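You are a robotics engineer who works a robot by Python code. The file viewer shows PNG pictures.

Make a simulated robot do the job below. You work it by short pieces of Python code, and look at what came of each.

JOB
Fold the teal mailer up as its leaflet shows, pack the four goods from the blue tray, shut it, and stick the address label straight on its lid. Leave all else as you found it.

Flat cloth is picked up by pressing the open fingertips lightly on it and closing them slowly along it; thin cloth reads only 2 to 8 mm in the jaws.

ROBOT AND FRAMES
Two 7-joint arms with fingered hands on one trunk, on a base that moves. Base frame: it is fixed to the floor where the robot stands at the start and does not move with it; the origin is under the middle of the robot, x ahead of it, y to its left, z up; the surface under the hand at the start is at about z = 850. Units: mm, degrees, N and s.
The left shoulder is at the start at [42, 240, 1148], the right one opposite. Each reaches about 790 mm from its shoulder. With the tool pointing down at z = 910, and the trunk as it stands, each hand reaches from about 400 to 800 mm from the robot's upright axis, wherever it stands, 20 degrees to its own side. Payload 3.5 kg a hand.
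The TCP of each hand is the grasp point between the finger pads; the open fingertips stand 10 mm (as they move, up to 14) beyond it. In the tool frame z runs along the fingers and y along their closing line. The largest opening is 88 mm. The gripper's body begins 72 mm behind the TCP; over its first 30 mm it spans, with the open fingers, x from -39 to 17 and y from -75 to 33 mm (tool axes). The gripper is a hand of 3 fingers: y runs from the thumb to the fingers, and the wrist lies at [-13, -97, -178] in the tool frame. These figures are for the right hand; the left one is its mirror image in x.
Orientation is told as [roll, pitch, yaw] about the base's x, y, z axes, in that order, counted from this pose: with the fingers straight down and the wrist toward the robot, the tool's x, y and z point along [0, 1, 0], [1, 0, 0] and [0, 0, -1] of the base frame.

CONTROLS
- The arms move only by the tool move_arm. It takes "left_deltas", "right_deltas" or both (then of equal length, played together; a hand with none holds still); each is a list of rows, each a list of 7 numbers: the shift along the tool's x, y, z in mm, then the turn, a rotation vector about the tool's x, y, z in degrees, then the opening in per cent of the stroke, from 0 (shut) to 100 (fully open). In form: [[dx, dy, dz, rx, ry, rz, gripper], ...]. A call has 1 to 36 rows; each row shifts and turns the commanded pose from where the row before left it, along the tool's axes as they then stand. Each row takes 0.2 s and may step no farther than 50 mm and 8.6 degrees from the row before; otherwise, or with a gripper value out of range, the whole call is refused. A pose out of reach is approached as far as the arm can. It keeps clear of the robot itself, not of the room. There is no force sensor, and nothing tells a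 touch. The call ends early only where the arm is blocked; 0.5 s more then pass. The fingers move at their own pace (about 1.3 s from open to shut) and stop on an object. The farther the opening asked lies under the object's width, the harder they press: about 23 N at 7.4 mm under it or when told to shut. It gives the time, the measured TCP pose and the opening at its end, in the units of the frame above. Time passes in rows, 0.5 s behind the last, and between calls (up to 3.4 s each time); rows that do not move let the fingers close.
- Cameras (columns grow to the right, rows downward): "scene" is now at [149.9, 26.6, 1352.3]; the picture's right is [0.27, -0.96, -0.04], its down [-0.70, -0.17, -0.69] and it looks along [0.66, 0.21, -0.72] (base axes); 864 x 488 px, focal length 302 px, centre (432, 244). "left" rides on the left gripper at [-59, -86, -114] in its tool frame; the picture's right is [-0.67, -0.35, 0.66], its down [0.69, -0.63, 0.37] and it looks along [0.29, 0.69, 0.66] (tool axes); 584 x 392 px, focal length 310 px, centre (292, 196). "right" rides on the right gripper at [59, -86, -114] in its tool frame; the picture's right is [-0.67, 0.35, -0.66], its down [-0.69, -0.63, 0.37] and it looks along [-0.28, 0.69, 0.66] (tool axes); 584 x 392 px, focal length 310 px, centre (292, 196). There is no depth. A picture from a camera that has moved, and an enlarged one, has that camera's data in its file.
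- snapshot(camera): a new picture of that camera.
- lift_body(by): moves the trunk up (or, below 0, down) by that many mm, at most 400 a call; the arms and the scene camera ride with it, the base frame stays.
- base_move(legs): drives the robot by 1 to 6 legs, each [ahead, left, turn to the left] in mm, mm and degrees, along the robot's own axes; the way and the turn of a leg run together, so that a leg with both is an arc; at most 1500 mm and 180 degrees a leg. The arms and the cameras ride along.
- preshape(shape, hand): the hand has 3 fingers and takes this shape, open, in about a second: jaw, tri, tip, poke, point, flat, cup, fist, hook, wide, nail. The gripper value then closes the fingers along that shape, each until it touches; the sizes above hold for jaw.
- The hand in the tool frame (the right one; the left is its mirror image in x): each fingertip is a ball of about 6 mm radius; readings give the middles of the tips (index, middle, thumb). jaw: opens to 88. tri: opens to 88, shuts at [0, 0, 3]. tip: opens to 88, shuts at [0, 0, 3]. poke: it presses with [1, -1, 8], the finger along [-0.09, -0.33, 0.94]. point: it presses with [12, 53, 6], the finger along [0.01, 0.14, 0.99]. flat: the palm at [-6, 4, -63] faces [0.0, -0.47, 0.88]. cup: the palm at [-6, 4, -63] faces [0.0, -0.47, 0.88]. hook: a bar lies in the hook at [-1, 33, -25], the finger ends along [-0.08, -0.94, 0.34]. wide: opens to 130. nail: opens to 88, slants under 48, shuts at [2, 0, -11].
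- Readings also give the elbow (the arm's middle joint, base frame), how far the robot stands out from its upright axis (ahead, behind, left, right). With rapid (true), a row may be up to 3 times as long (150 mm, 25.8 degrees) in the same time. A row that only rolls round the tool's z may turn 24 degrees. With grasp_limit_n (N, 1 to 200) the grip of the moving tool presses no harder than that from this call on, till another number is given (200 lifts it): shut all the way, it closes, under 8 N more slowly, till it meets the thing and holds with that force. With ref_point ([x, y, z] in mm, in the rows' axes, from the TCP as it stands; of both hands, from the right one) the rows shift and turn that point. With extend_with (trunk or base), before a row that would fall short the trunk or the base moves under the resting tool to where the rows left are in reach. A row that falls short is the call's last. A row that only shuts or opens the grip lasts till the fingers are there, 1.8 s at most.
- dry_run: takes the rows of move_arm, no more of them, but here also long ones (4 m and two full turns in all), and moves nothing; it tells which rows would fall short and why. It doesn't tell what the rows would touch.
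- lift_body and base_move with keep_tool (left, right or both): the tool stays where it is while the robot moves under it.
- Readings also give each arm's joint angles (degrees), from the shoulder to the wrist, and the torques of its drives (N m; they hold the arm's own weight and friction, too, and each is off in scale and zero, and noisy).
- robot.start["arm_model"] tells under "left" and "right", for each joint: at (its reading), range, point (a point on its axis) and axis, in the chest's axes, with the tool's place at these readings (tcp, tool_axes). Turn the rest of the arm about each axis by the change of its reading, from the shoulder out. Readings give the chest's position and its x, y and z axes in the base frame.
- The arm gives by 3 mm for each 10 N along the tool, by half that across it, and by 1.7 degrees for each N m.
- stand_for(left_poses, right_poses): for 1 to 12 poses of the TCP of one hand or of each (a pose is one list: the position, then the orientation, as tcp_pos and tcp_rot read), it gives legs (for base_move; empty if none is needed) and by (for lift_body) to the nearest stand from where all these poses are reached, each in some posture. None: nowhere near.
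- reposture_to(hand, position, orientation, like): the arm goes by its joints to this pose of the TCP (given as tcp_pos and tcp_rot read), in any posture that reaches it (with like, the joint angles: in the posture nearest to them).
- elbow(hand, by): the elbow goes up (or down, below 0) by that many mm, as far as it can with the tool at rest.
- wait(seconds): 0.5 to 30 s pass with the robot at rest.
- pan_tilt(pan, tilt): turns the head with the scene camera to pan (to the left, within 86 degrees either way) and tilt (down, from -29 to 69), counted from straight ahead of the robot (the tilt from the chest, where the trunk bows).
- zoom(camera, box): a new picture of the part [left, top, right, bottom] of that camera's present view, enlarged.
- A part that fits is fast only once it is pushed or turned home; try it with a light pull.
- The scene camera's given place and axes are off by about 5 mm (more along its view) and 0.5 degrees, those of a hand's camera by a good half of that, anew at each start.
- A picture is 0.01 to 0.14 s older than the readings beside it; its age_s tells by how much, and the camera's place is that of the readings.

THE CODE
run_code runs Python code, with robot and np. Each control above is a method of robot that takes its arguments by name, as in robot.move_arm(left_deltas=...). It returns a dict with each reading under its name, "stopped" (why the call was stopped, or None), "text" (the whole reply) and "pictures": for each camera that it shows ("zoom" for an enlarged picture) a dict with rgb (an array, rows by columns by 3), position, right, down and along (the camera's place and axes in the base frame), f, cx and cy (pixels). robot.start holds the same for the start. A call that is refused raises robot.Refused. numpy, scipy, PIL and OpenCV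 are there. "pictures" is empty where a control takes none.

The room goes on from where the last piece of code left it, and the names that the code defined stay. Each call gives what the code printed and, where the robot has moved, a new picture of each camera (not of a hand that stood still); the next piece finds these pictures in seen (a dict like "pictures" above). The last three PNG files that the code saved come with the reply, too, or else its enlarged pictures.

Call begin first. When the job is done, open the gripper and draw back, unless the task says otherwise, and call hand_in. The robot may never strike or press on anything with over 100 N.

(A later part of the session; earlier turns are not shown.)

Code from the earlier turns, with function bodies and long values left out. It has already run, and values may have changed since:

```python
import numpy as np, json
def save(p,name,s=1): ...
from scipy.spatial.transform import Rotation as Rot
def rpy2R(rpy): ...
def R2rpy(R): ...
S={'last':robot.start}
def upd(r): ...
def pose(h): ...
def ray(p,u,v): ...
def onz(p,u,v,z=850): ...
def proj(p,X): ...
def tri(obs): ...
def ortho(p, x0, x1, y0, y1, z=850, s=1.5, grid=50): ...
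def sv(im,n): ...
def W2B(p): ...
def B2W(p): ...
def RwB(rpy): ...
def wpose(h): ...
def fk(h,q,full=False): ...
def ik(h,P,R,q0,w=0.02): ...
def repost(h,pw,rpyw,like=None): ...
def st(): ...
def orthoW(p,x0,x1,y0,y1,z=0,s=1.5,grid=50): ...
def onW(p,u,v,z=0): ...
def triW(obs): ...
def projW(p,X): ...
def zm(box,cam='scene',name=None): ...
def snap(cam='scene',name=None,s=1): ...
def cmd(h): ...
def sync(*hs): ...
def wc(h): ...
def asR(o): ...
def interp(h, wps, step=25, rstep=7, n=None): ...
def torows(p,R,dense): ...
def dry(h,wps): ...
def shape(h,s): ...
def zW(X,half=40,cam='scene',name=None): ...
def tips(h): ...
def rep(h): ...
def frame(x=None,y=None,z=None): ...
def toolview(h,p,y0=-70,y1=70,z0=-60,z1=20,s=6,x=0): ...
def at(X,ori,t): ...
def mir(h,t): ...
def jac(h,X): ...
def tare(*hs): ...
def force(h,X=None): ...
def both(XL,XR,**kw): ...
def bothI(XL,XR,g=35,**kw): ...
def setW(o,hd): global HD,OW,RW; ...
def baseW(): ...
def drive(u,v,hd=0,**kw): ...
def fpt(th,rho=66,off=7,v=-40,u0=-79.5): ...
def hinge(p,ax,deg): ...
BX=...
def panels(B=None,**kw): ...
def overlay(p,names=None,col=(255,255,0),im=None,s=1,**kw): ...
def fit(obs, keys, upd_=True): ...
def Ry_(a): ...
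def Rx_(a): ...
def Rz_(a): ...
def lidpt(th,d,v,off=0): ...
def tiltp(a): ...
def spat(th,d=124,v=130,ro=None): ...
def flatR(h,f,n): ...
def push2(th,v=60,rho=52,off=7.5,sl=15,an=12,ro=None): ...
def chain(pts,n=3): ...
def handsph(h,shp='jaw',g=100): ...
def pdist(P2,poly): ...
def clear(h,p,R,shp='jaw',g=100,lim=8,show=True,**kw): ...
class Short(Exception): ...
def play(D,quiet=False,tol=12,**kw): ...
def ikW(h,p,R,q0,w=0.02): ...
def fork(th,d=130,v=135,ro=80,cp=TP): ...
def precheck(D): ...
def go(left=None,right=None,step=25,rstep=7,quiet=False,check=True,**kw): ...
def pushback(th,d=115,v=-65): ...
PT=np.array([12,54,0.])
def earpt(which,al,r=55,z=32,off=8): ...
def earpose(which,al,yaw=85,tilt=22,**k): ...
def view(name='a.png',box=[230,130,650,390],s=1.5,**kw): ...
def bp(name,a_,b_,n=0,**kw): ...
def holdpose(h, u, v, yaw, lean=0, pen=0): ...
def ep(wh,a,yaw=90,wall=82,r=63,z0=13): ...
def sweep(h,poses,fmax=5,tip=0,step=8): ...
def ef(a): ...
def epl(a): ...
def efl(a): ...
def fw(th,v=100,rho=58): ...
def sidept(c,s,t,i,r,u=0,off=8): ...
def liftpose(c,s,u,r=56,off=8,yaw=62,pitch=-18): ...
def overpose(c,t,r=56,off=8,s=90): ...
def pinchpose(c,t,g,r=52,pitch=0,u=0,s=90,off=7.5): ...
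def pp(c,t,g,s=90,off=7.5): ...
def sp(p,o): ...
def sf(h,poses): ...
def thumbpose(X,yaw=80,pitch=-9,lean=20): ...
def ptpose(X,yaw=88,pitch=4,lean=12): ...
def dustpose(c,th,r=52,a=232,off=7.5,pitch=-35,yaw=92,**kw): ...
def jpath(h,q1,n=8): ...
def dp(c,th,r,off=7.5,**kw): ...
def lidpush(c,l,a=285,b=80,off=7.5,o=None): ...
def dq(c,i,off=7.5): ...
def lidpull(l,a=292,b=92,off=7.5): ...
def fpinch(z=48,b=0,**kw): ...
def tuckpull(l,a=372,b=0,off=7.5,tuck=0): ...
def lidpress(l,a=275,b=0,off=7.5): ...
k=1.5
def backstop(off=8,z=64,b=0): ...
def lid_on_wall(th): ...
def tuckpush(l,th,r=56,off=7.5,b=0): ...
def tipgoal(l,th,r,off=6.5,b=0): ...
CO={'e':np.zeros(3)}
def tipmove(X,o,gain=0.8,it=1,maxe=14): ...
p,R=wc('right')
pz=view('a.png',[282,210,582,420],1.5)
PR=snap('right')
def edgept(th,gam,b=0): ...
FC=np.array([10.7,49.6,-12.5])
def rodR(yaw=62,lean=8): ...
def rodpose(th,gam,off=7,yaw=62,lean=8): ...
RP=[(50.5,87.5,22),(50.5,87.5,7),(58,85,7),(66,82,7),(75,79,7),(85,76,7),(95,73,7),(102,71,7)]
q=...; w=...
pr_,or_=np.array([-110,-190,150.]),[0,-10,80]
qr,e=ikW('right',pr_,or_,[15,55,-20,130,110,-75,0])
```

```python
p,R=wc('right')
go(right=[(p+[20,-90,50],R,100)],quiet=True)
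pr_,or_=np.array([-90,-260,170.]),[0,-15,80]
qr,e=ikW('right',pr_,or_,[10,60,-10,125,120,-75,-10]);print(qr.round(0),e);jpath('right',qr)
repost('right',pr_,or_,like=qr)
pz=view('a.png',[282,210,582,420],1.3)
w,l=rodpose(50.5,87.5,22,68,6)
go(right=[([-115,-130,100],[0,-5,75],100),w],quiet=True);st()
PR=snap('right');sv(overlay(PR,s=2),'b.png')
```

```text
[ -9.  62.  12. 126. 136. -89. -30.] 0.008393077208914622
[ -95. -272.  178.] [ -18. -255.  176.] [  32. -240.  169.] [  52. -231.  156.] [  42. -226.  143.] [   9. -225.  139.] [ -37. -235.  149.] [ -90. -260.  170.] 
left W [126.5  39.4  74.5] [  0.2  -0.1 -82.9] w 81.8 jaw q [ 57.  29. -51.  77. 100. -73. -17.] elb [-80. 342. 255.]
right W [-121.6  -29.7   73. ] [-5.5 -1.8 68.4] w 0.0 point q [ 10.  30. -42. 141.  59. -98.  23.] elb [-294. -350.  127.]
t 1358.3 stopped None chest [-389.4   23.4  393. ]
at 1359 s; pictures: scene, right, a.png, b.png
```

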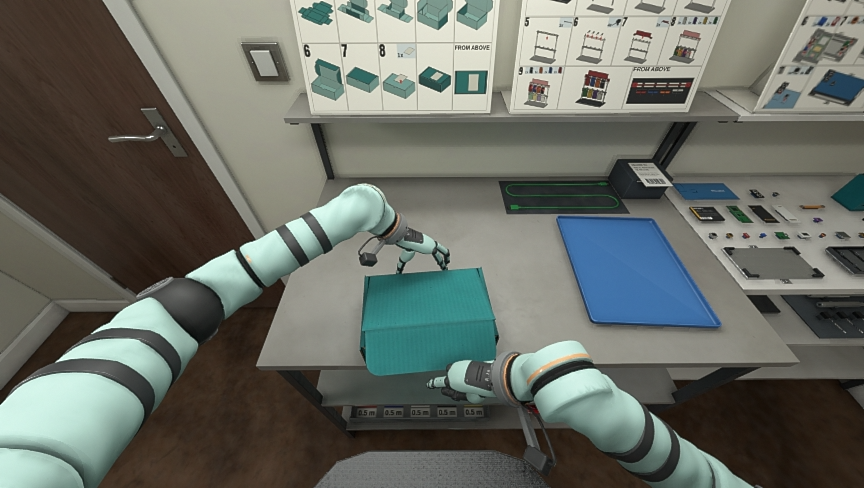

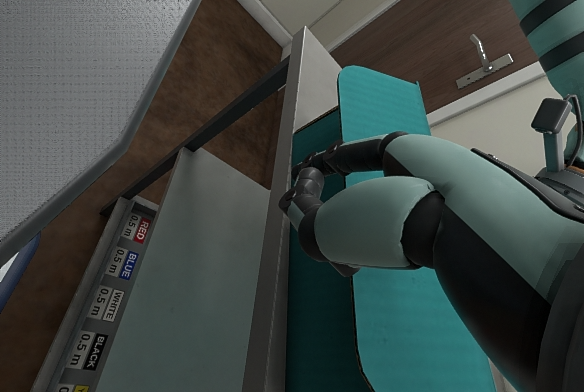

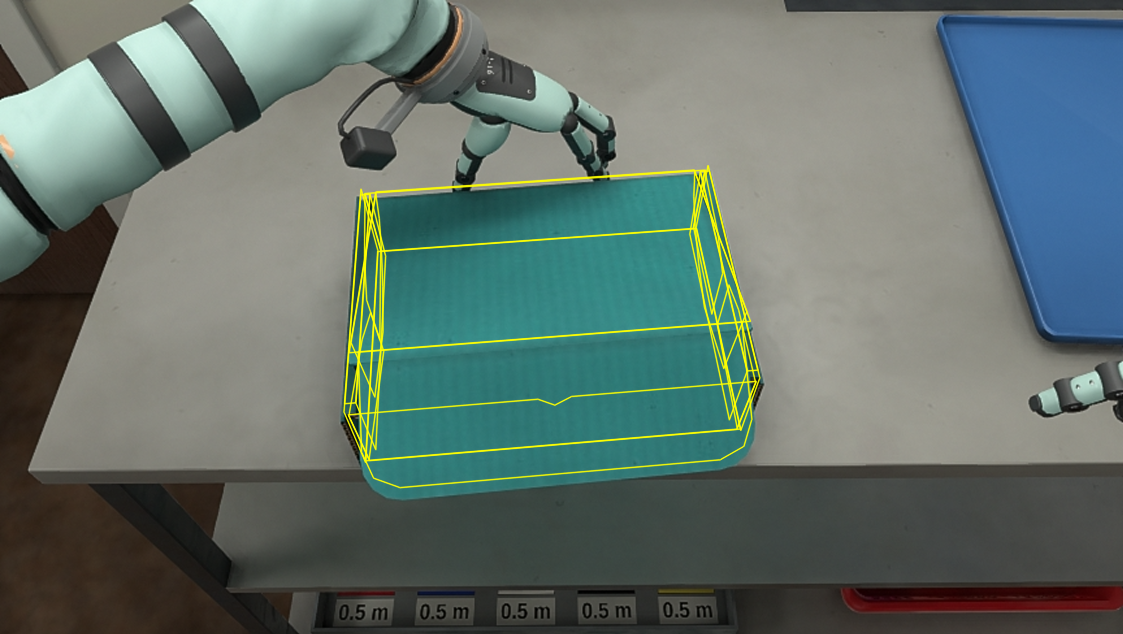

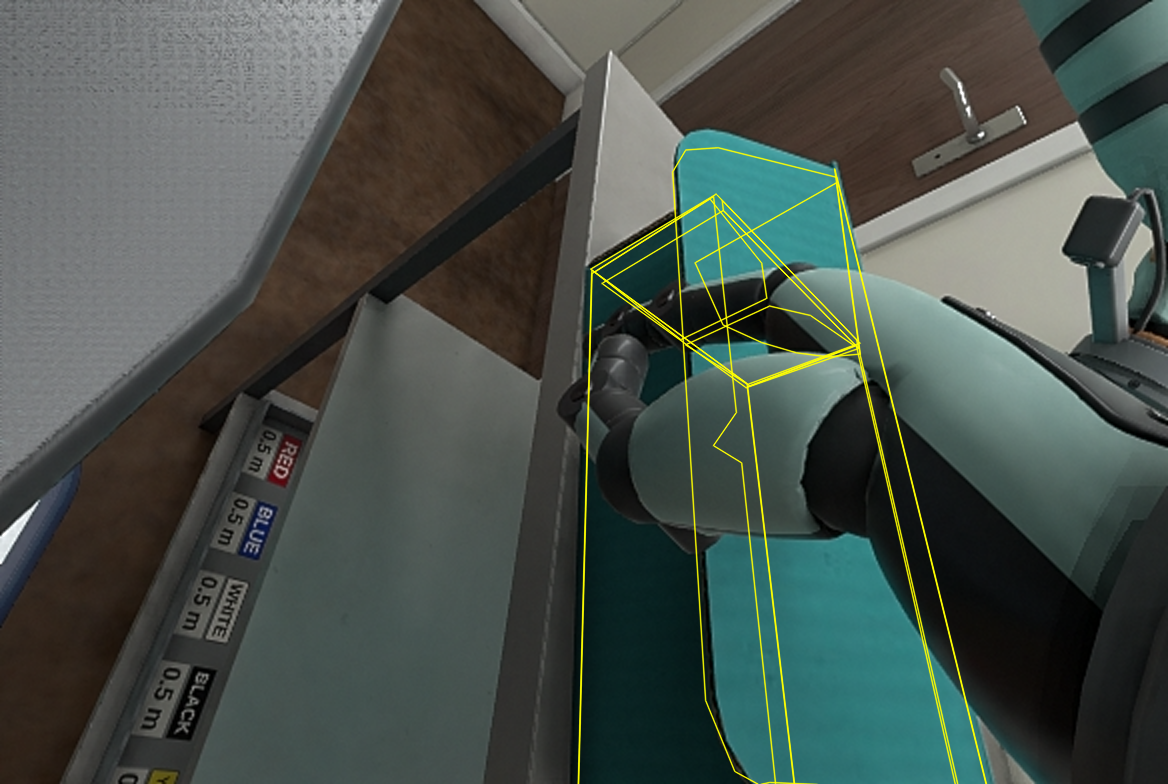

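```python
RP=[(50.5,88.5,9),(58,86.5,6),(66,83.5,4),(75,80,2),(85,76.5,1),(95,73,0),(102,71,0)]
go(right=[rodpose(th,g,off,68,6)[0] for th,g,off in RP[:4]],step=4,quiet=True);print(force('left'));rep('right')
l=edgept(75,80)[1]
pz=view('a.png',[282,210,582,420],1.3,lid=l,tuck=75)
PR=snap('right');sv(overlay(PR,s=2,lid=l,tuck=75),'b.png')
```

```text
[ 3.1  2.4 -0.1]
cmd [-75.3 -27.5  98.2] at [-76.4 -25.8  99.2] [-5.7 -2.  68.5] tips [ 11.4  54.5   0.1  -7.4  -5.5 -47.7  14.7  26.5 -21.8] tz [ 99.9 147.2 120.3] tq [ 9.   3.1  4.8  2.3 -0.7  0.3  0.1]
at 1366 s; pictures: scene, right, left, a.png, b.png
```

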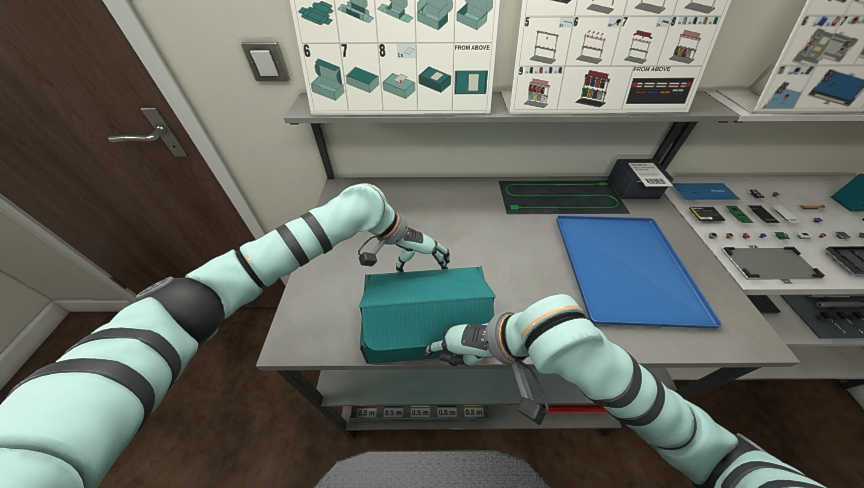

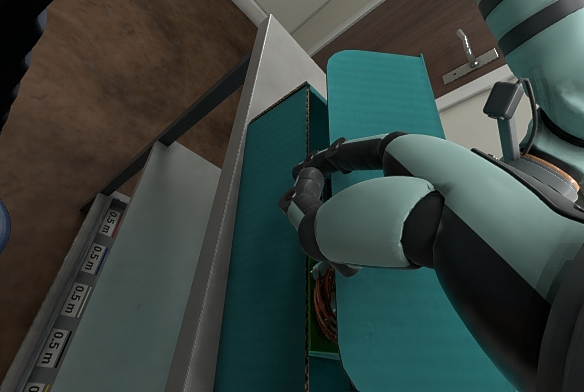

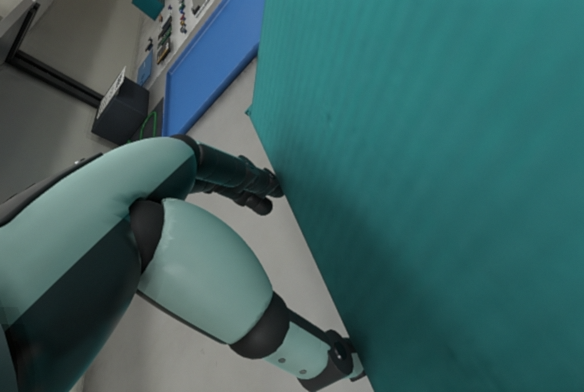

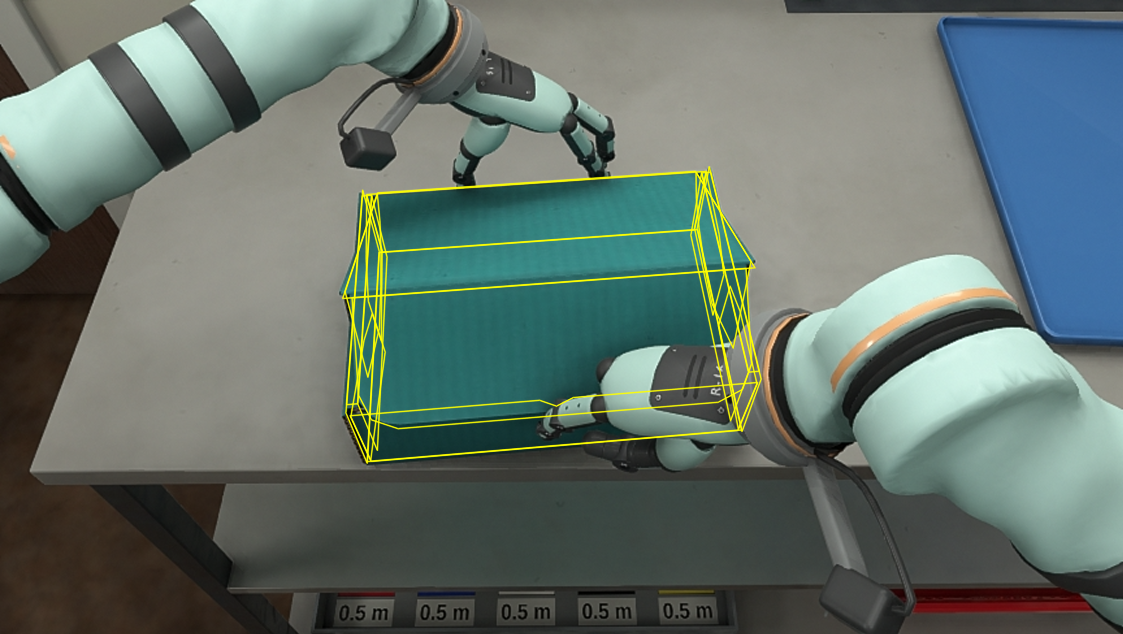

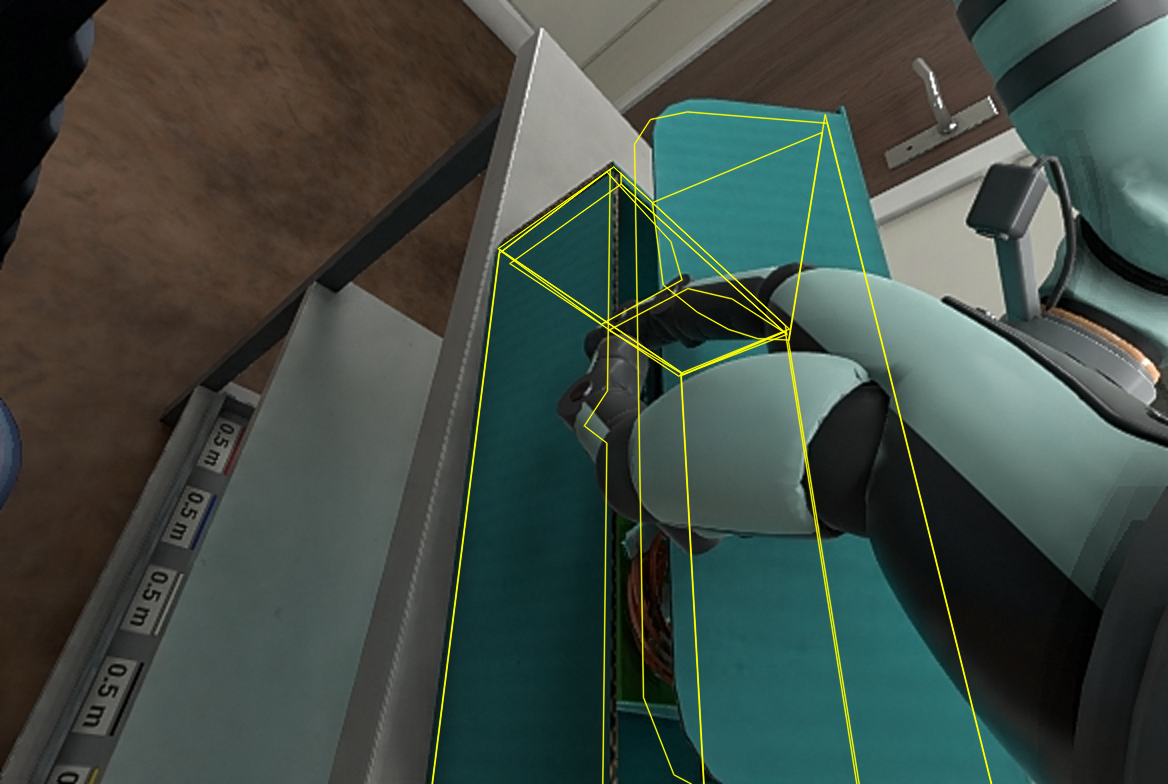

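```python
go(right=[rodpose(th,g,off,68,6)[0] for th,g,off in RP[4:]],step=4,quiet=True);print(force('left'));rep('right');print(tips('right'))
l=edgept(102,71)[1];print(l)
pz=view('a.png',[282,210,582,420],1.3,lid=l,tuck=102)
PR=snap('right');sv(overlay(PR,s=2,lid=l,tuck=102),'b.png')
```

```text
[1.7 1.6 0.3]
cmd [-37.1 -24.6 116.8] at [-39.5 -23.7 117.9] [-5.6 -2.  68.4] tips [ 11.8  53.6  -0.2  -7.4  -5.5 -47.7  14.7  26.5 -21.8] tz [118.8 165.9 139.1] tq [ 9.3  3.4  4.6  2.1 -0.6  0.2 -0.1]
[[-30.7  30.5 118.8]
 [-39.7 -31.4 165.9]
 [-45.6   6.4 139.1]]
42.54742728999656
at 1372 s; pictures: scene, right, a.png, b.png
```

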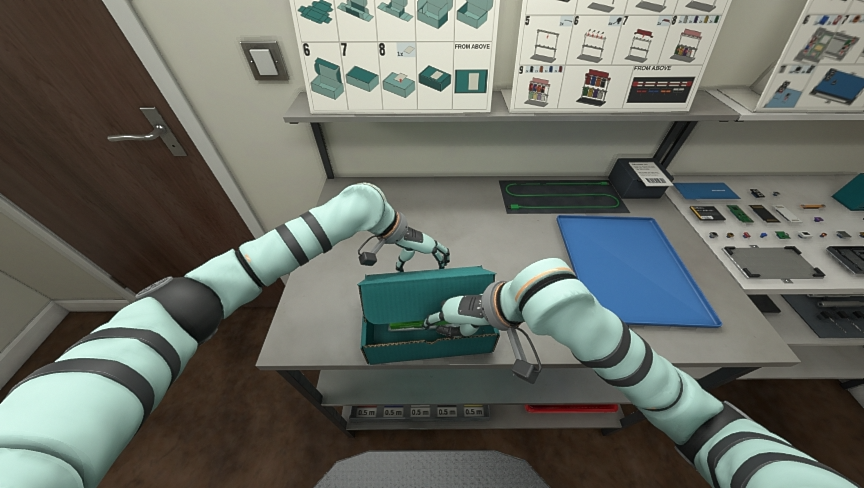

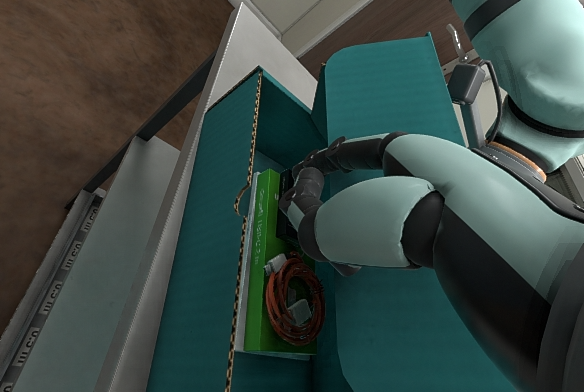

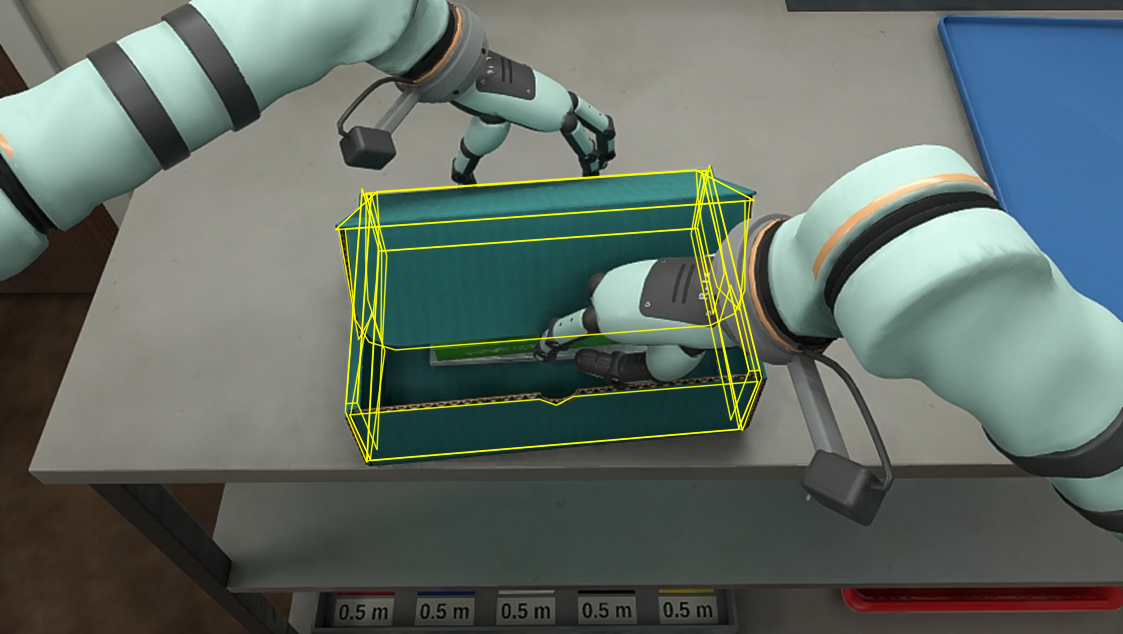

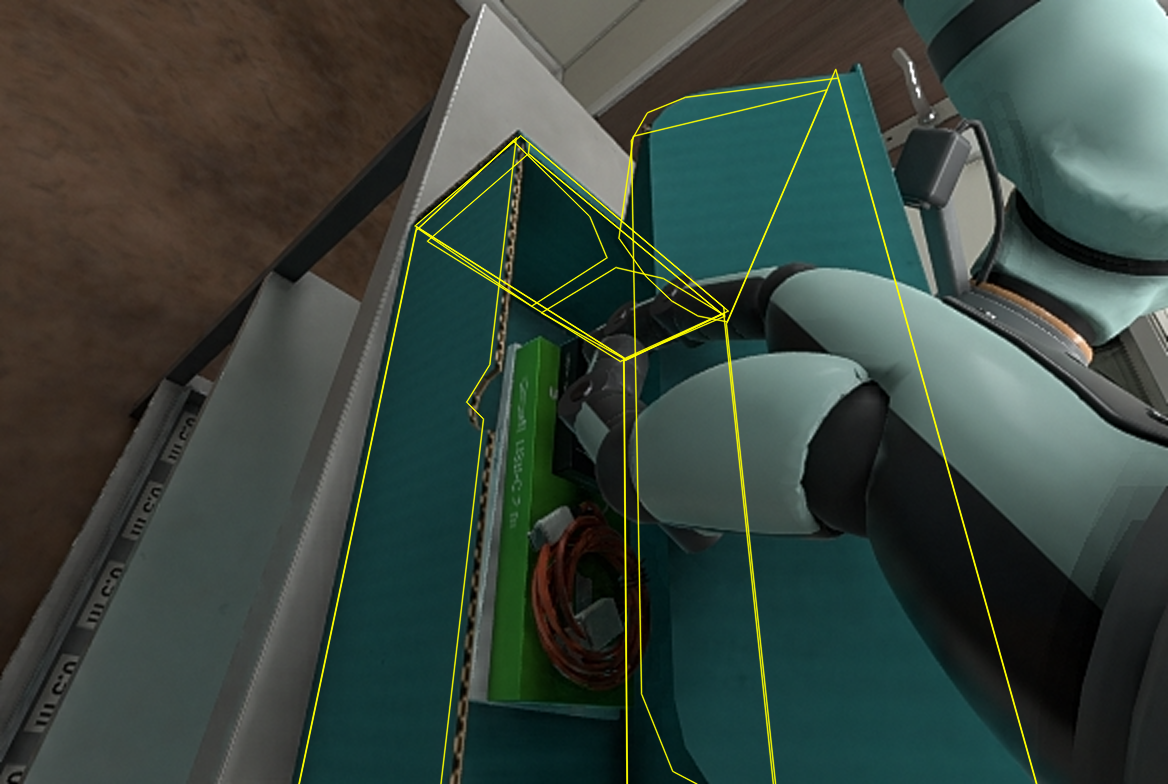

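```python
go(right=[rodpose(th,g,off,68,6)[0] for th,g,off in [(90,73,4),(80,75,6),(72,76,8),(68,76,22)]],step=5,quiet=True)
p,R=wc('right')
go(right=[(p+[0,-140,10],rpy2R([0,-25,72]),100)],quiet=True)
pz=view('a.png',[282,210,582,420],1.5,lid=54,tuck=74)
PR=snap('right');sv(overlay(PR,s=2,lid=54,tuck=74),'b.png')
```

```text
at 1381 s; pictures: scene, right, left, a.png, b.png
```

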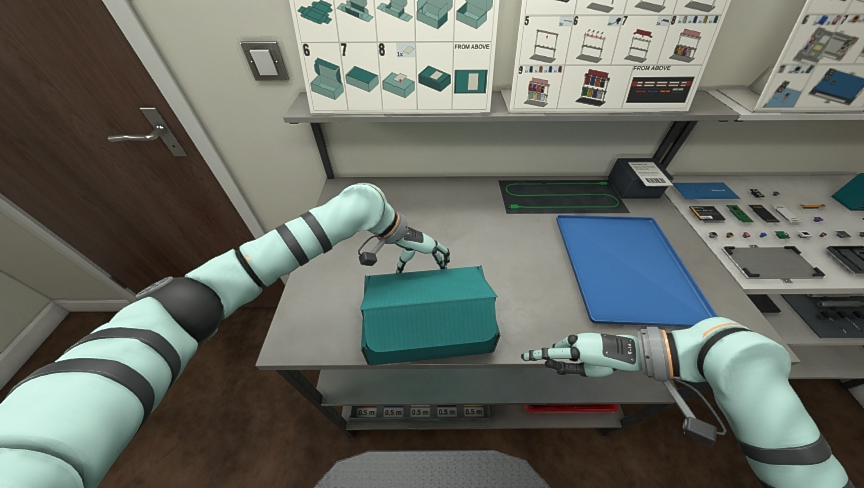

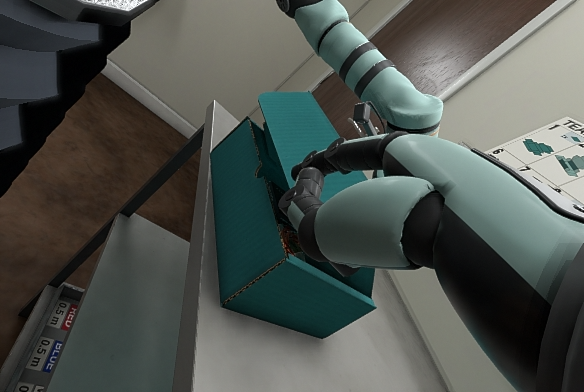

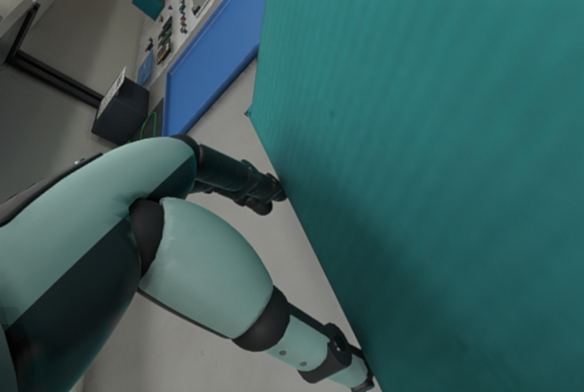

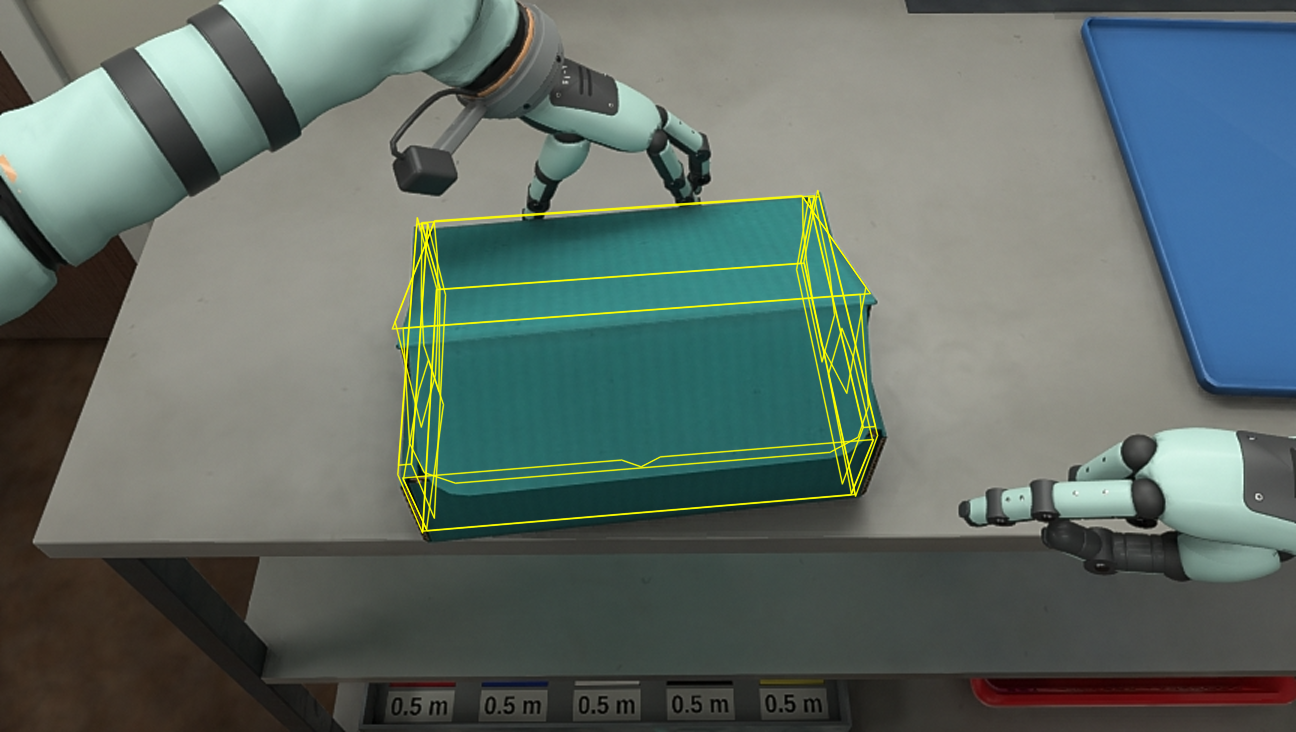

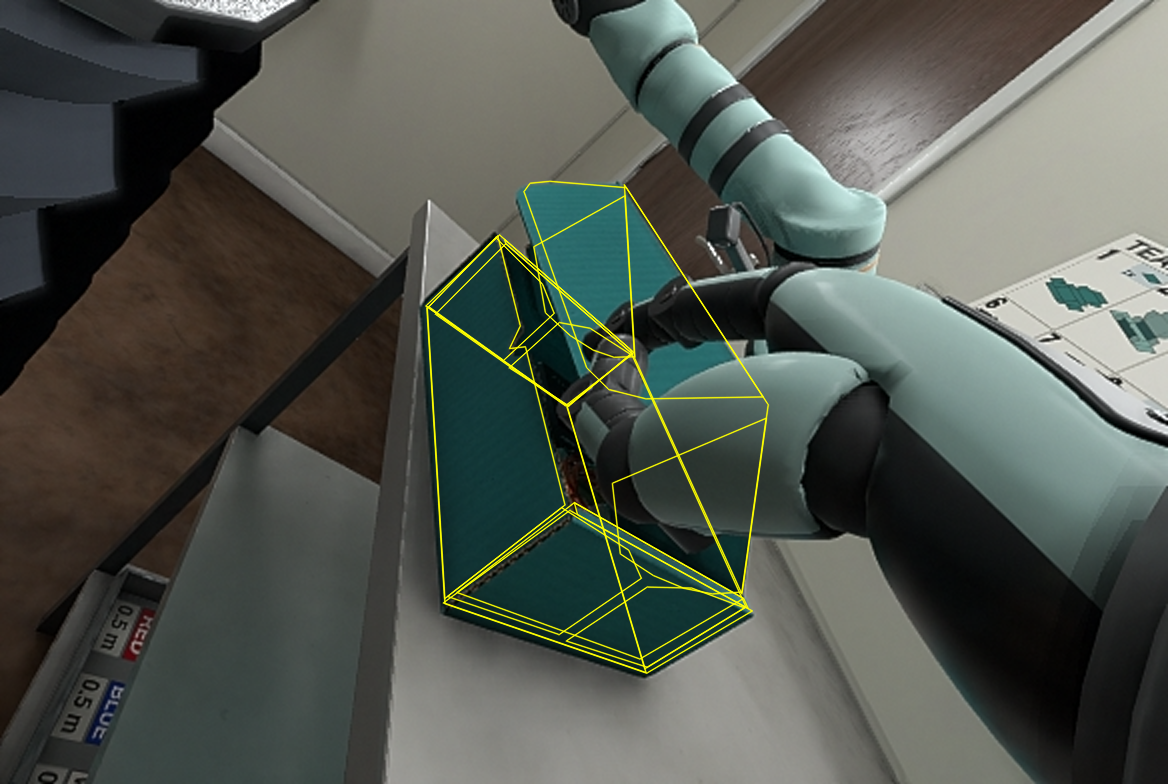

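```python
BX.update(lid=56,tuck=73)
fit([(pz,'lid',313,113,396/k,348/k),(pz,'lid',313,-113,877/k,302/k),(pz,'tuck',386,88,459/k,496/k),(pz,'tuck',386,-88,835/k,457/k),(PR,'tuck',386,88,258.5,99),(pz,'sl',-81,202.5,400/k,480/k),(pz,'sr',-81,-202.5,886/k,433/k),(pz,'sl',81,202.5,417/k,226/k),(pz,'sr',81,-202.5,820/k,192/k),(pz,'floor',-81,124.5,428/k,541/k),(PR,'floor',-81,-124.5,221,305),(PR,'floor',81,-124.5,323,338)],['u','v','yaw','lid','tuck'])
def tipgoal(l,th,r,off=6.5,b=0): return (panels(lid=l,tuck=th,u=BX['u']+2.5,b=90)['tuck'][0]@np.array([313+r,b,-off,1.]))[:3]
oo=[0,-28,54]
for l,th,r in [(56,73,50),(56,82,49),(55,92,48),(54,100,47),(54,107,47),(60,108,47),(68,106,46),(71,104,46)]:
    X=tipgoal(l,th,r);print(l,th,X.round(0),'edge',bp('tuck',386,0,lid=l,tuck=th).round(0),end=' ');clear('right',at(X,oo,PT),oo,'point',100,8,lid=l,tuck=th,u=BX['u']+2.5)
print('wall top',bp('f',-158,30))
```

```text
{'u': 37.7, 'v': 29.0, 'yaw': 5.3, 'lid': 55.3, 'tuck': 76.2} res mm [ 0.8 -2.  -0.6 -0.1  2.5 -0.7  0.1  0.6 -1.9 -0.4  1.5  1.5 -1.3  1.8
  0.2 -1.7 -0.8 -0.6 -1.6  0.   0.1  0.   0.5 -0.7]
56 73 [-51.  21. 139.] edge [-70.  19. 115.] {'index-tuck': 1}
56 82 [-46.  21. 134.] edge [-62.  20. 107.] {'index-tuck': 0}
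55 92 [-38.  22. 131.] edge [-51.  21. 103.] {'index-tuck': -1}
54 100 [-31.  22. 131.] edge [-42.  22. 101.] {'index-tuck': -2}
54 107 [-26.  23. 128.] edge [-34.  22.  97.] {'index-tuck': -2}
60 108 [-30.  23. 112.] edge [-33.  22.  81.] {'index-tuck': -2}
68 106 [-34.  22.  92.] edge [-35.  22.  61.] {'index-tuck': -2}
71 104 [-37.  22.  84.] edge [-36.  22.  53.] {'index-f': 5, 'middle-f': 6, 'index-tuck': -2}
wall top [-47.4  51.2  79. ]
at 1381 s; pictures: none, as the robot has not moved
```

```python
oo=[0,-34,54]
X0=tipgoal(55.3,76,52,off=24)
go(right=[(at(X0+[-8,-50,3],oo,PT),oo,100),(at(X0,oo,PT),oo,100)],quiet=True)
CO['e']=np.array([0.,0,0])
go(right=[(at(tipgoal(55.3,76,52,off=8),oo,PT),oo,100)],step=5,quiet=True)
CO['e']=np.array([1.5,0,0])
for l,th,r in [(55,84,51),(54.5,92,50),(54,99,49),(54,105,48)]: tipmove(tipgoal(l,th,r),oo,gain=0.6,maxe=8)
pz=view('a.png',[282,210,582,420],1.5,lid=54,tuck=105,u=BX['u']+2.5,b=90)
PR=snap('right');sv(overlay(PR,s=2,lid=54,tuck=105,u=BX['u']+2.5,b=90),'b.png')
```

```text
goal [-44.8  21.1 133.7] tip [-44.2  20.5 135.4] comp [ 1.2  0.1 -1. ] stop F [-1.1  1.   0.8]
goal [-38.7  21.7 130.9] tip [-38.8  20.5 131.4] comp [ 1.2  0.3 -1.3] stop F [0.5 1.  0.5]
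goal [-32.9  22.2 129.4] tip [-34.1  23.7 128.8] comp [ 2.   0.1 -1. ] stop F [ 2.8  0.7 -0.1]
goal [-28.2  22.7 127.6] tip [-27.5  23.  130.2] comp [ 1.6 -0.  -2.5] stop F [ 4.8  0.2 -1. ]
at 1394 s; pictures: scene, right, left, a.png, b.png
```

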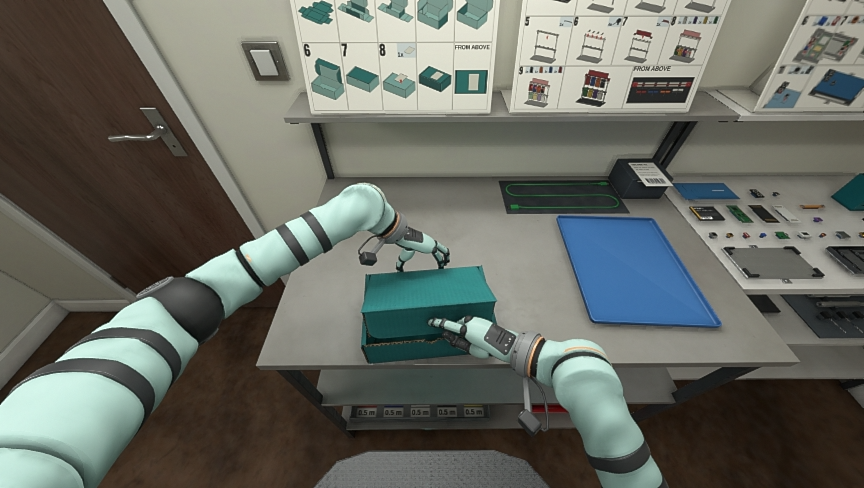

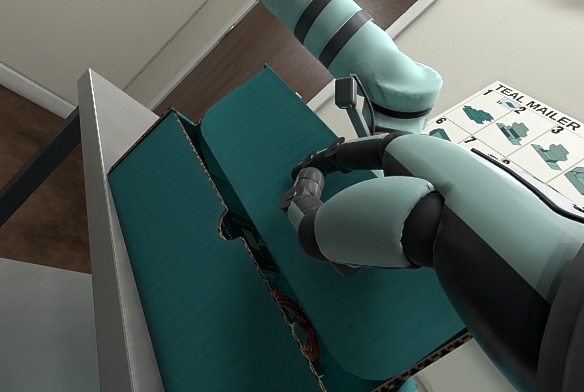

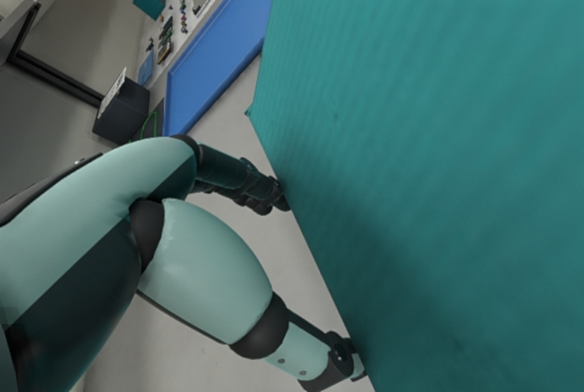

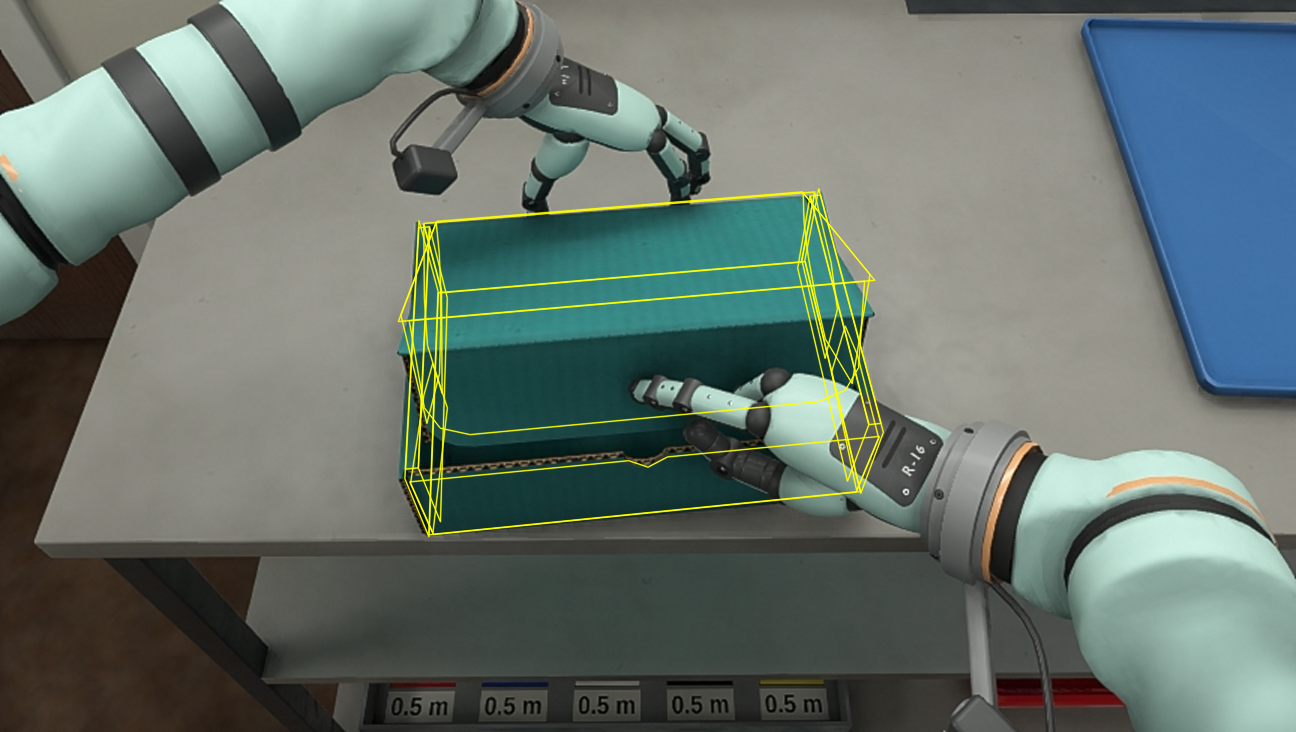

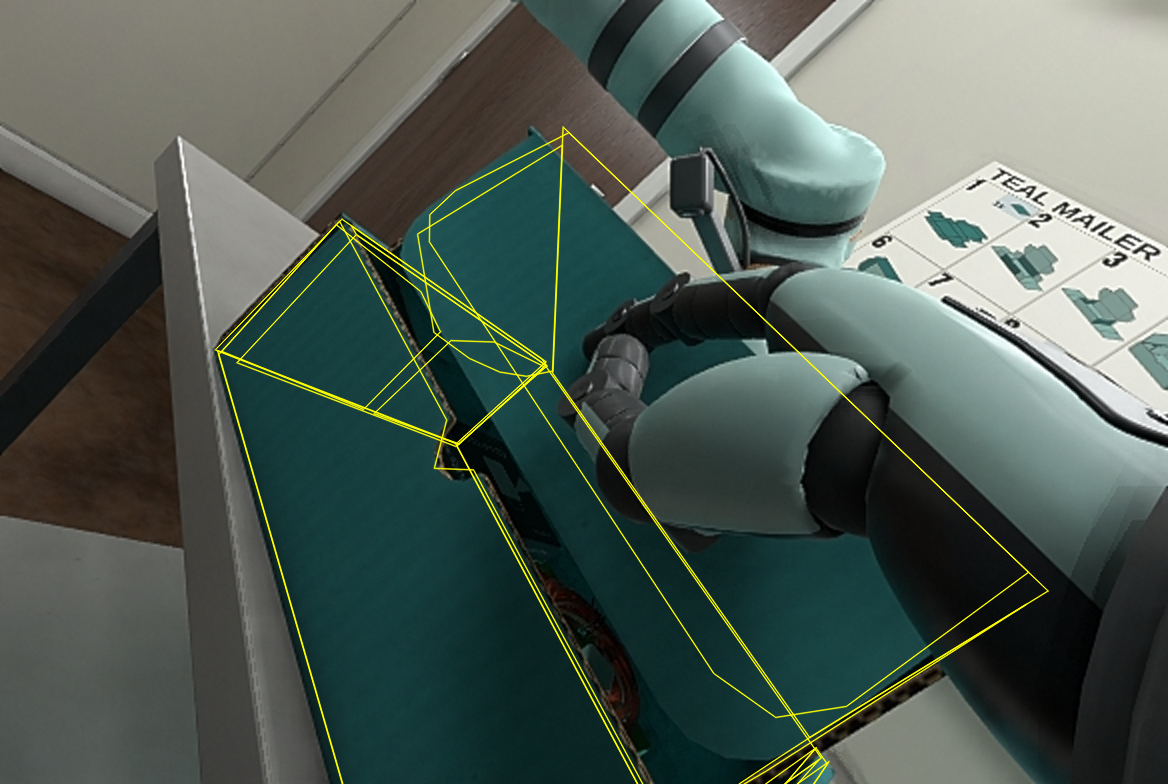

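```python
BX.update(lid=61,tuck=105,b=90,u=40)
fit([(pz,'lid',313,113,399/k,353/k),(pz,'lid',313,-113,874/k,313/k),(pz,'tuck',386,88,474/k,447/k),(PR,'lid',313,113,530/2,128/2),(PR,'tuck',386,88,404/2,250/2),(PR,'tuck',386,-88,672/2,722/2),(pz,'sl',-81,202.5,400/k,478/k),(pz,'sl',81,202.5,417/k,223/k),(pz,'sr',81,-202.5,819/k,190/k),(pz,'floor',-81,124.5,428/k,537/k),(pz,'f',-158,60,530/k,460/k),(PR,'f',-158,60,400/2,325/2)],['u','v','yaw','lid','tuck','f'])
print('edge',bp('tuck',386,0),'wall',bp('f',-158,0))
T=panels()['tuck'][0];print('finger in tuck frame',(tips('right')[0]-T[:3,3])@T[:3,:3])
sv(overlay(PR,s=2),'b.png')
```

```text
{'u': 38.4, 'v': 29.1, 'yaw': 5.2, 'lid': 58.8, 'tuck': 105.3, 'f': 93.2} res mm [ 0.8 -1.4  0.6 -2.1 -0.8  2.2  1.3  1.5 -1.5  4.5 -1.7 -4.2  2.   1.8
  1.  -0.2  0.2  0.6 -1.1  1.6 -0.1  0.   0.6 -0.8]
edge [-33.9  22.5  89.1] wall [-36.9  22.2  78.9]
finger in tuck frame [344.7  -0.1  -5.1]
at 1394 s; pictures: b.png
```

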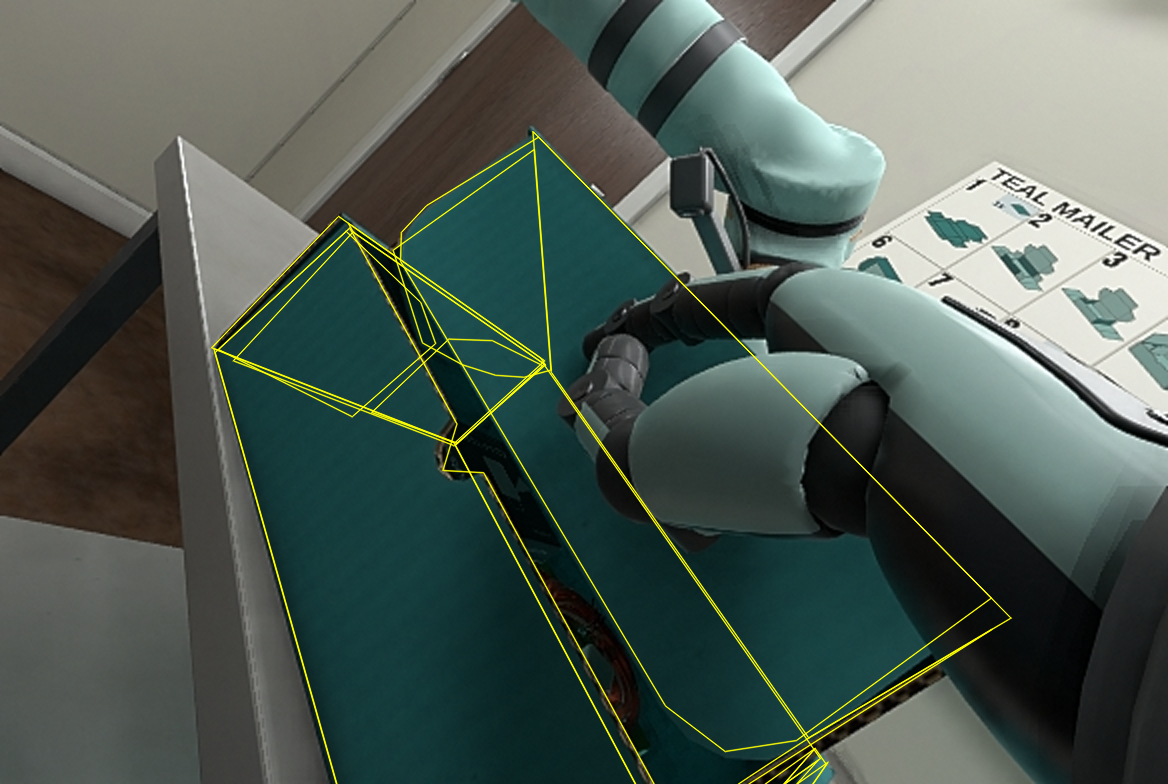

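```python
def tg(l,th,r=32,off=5.1): return (panels(lid=l,tuck=th)['tuck'][0]@np.array([313+r,0,-off,1.]))[:3]
base=wc('right')[0]-tg(58.8,105.3)
go(right=[(base+tg(l,th),oo,100) for l,th in [(58.8,109),(62,109.5),(66,109.5)]],step=3,quiet=True);print(force('left'),tips('right')[0],tg(66,109.5))
pz=view('a.png',[282,210,582,420],1.5,lid=66,tuck=109)
save(snap('right'),'b.png',2)
```

```text
[ 4.2  0.7 -0.2] [-31.7  20.6 107.6] [-30.5  22.8 110.5]
at 1399 s; pictures: scene, right, a.png, b.png
```

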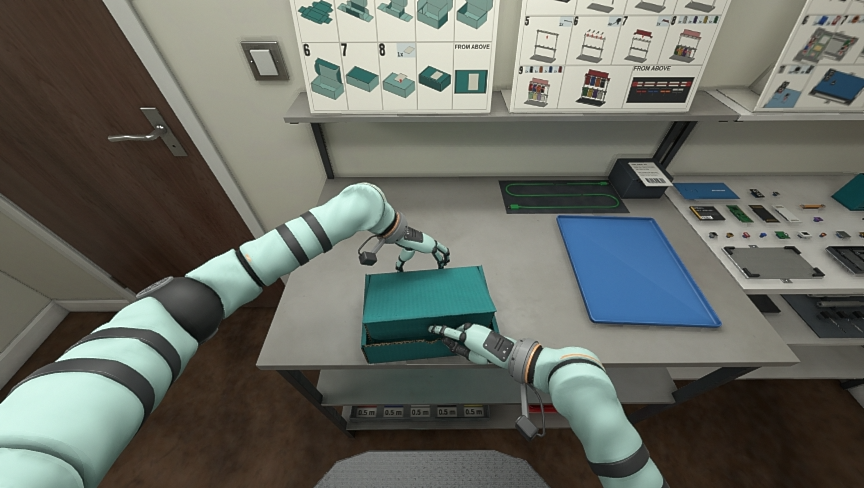

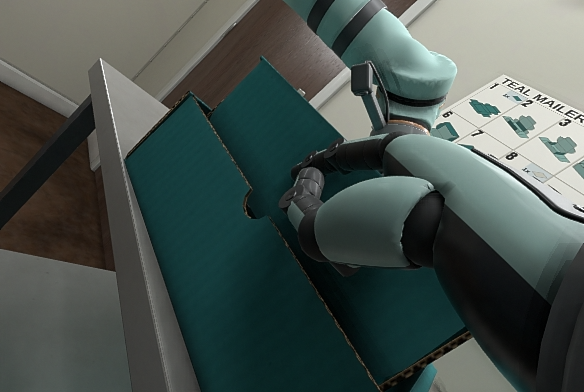

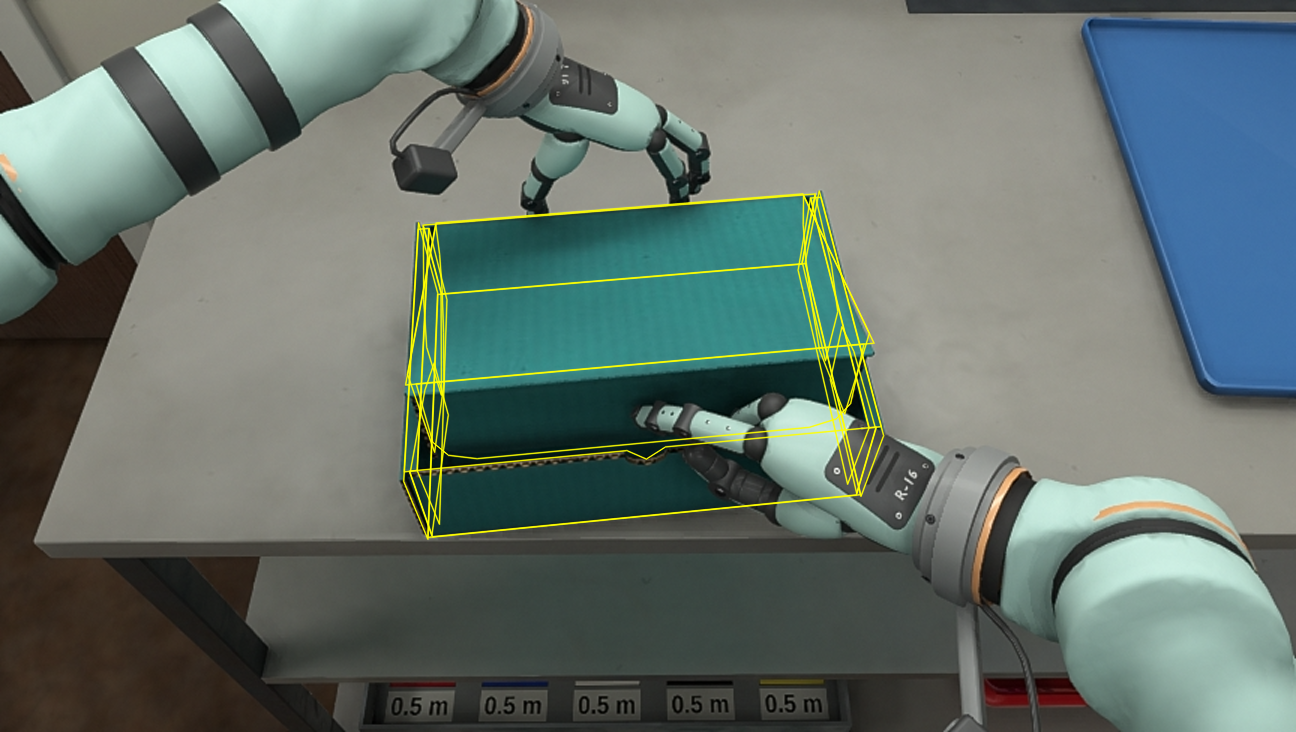

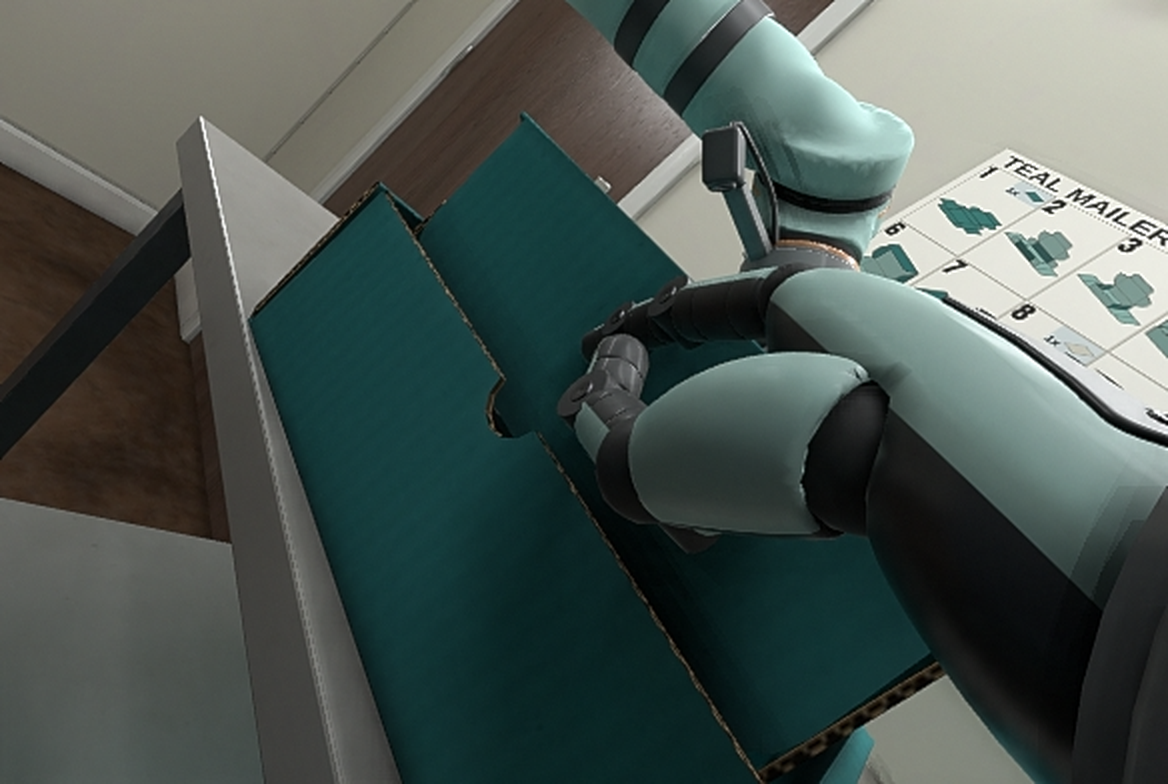

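```python
go(right=[(base+tg(l,th),oo,100) for l,th in [(70,106),(71,101)]],step=3,quiet=True)
p,R=wc('right')
go(right=[(p+[-8,0,0],R,100),(p+[-25,-5,8],R,100),(p+[-25,-15,55],R,100)],step=5,quiet=True)
pz=view('a.png',[282,210,582,420],1.5,lid=71,tuck=102)
```

```text
at 1408 s; pictures: scene, right, left, a.png
```

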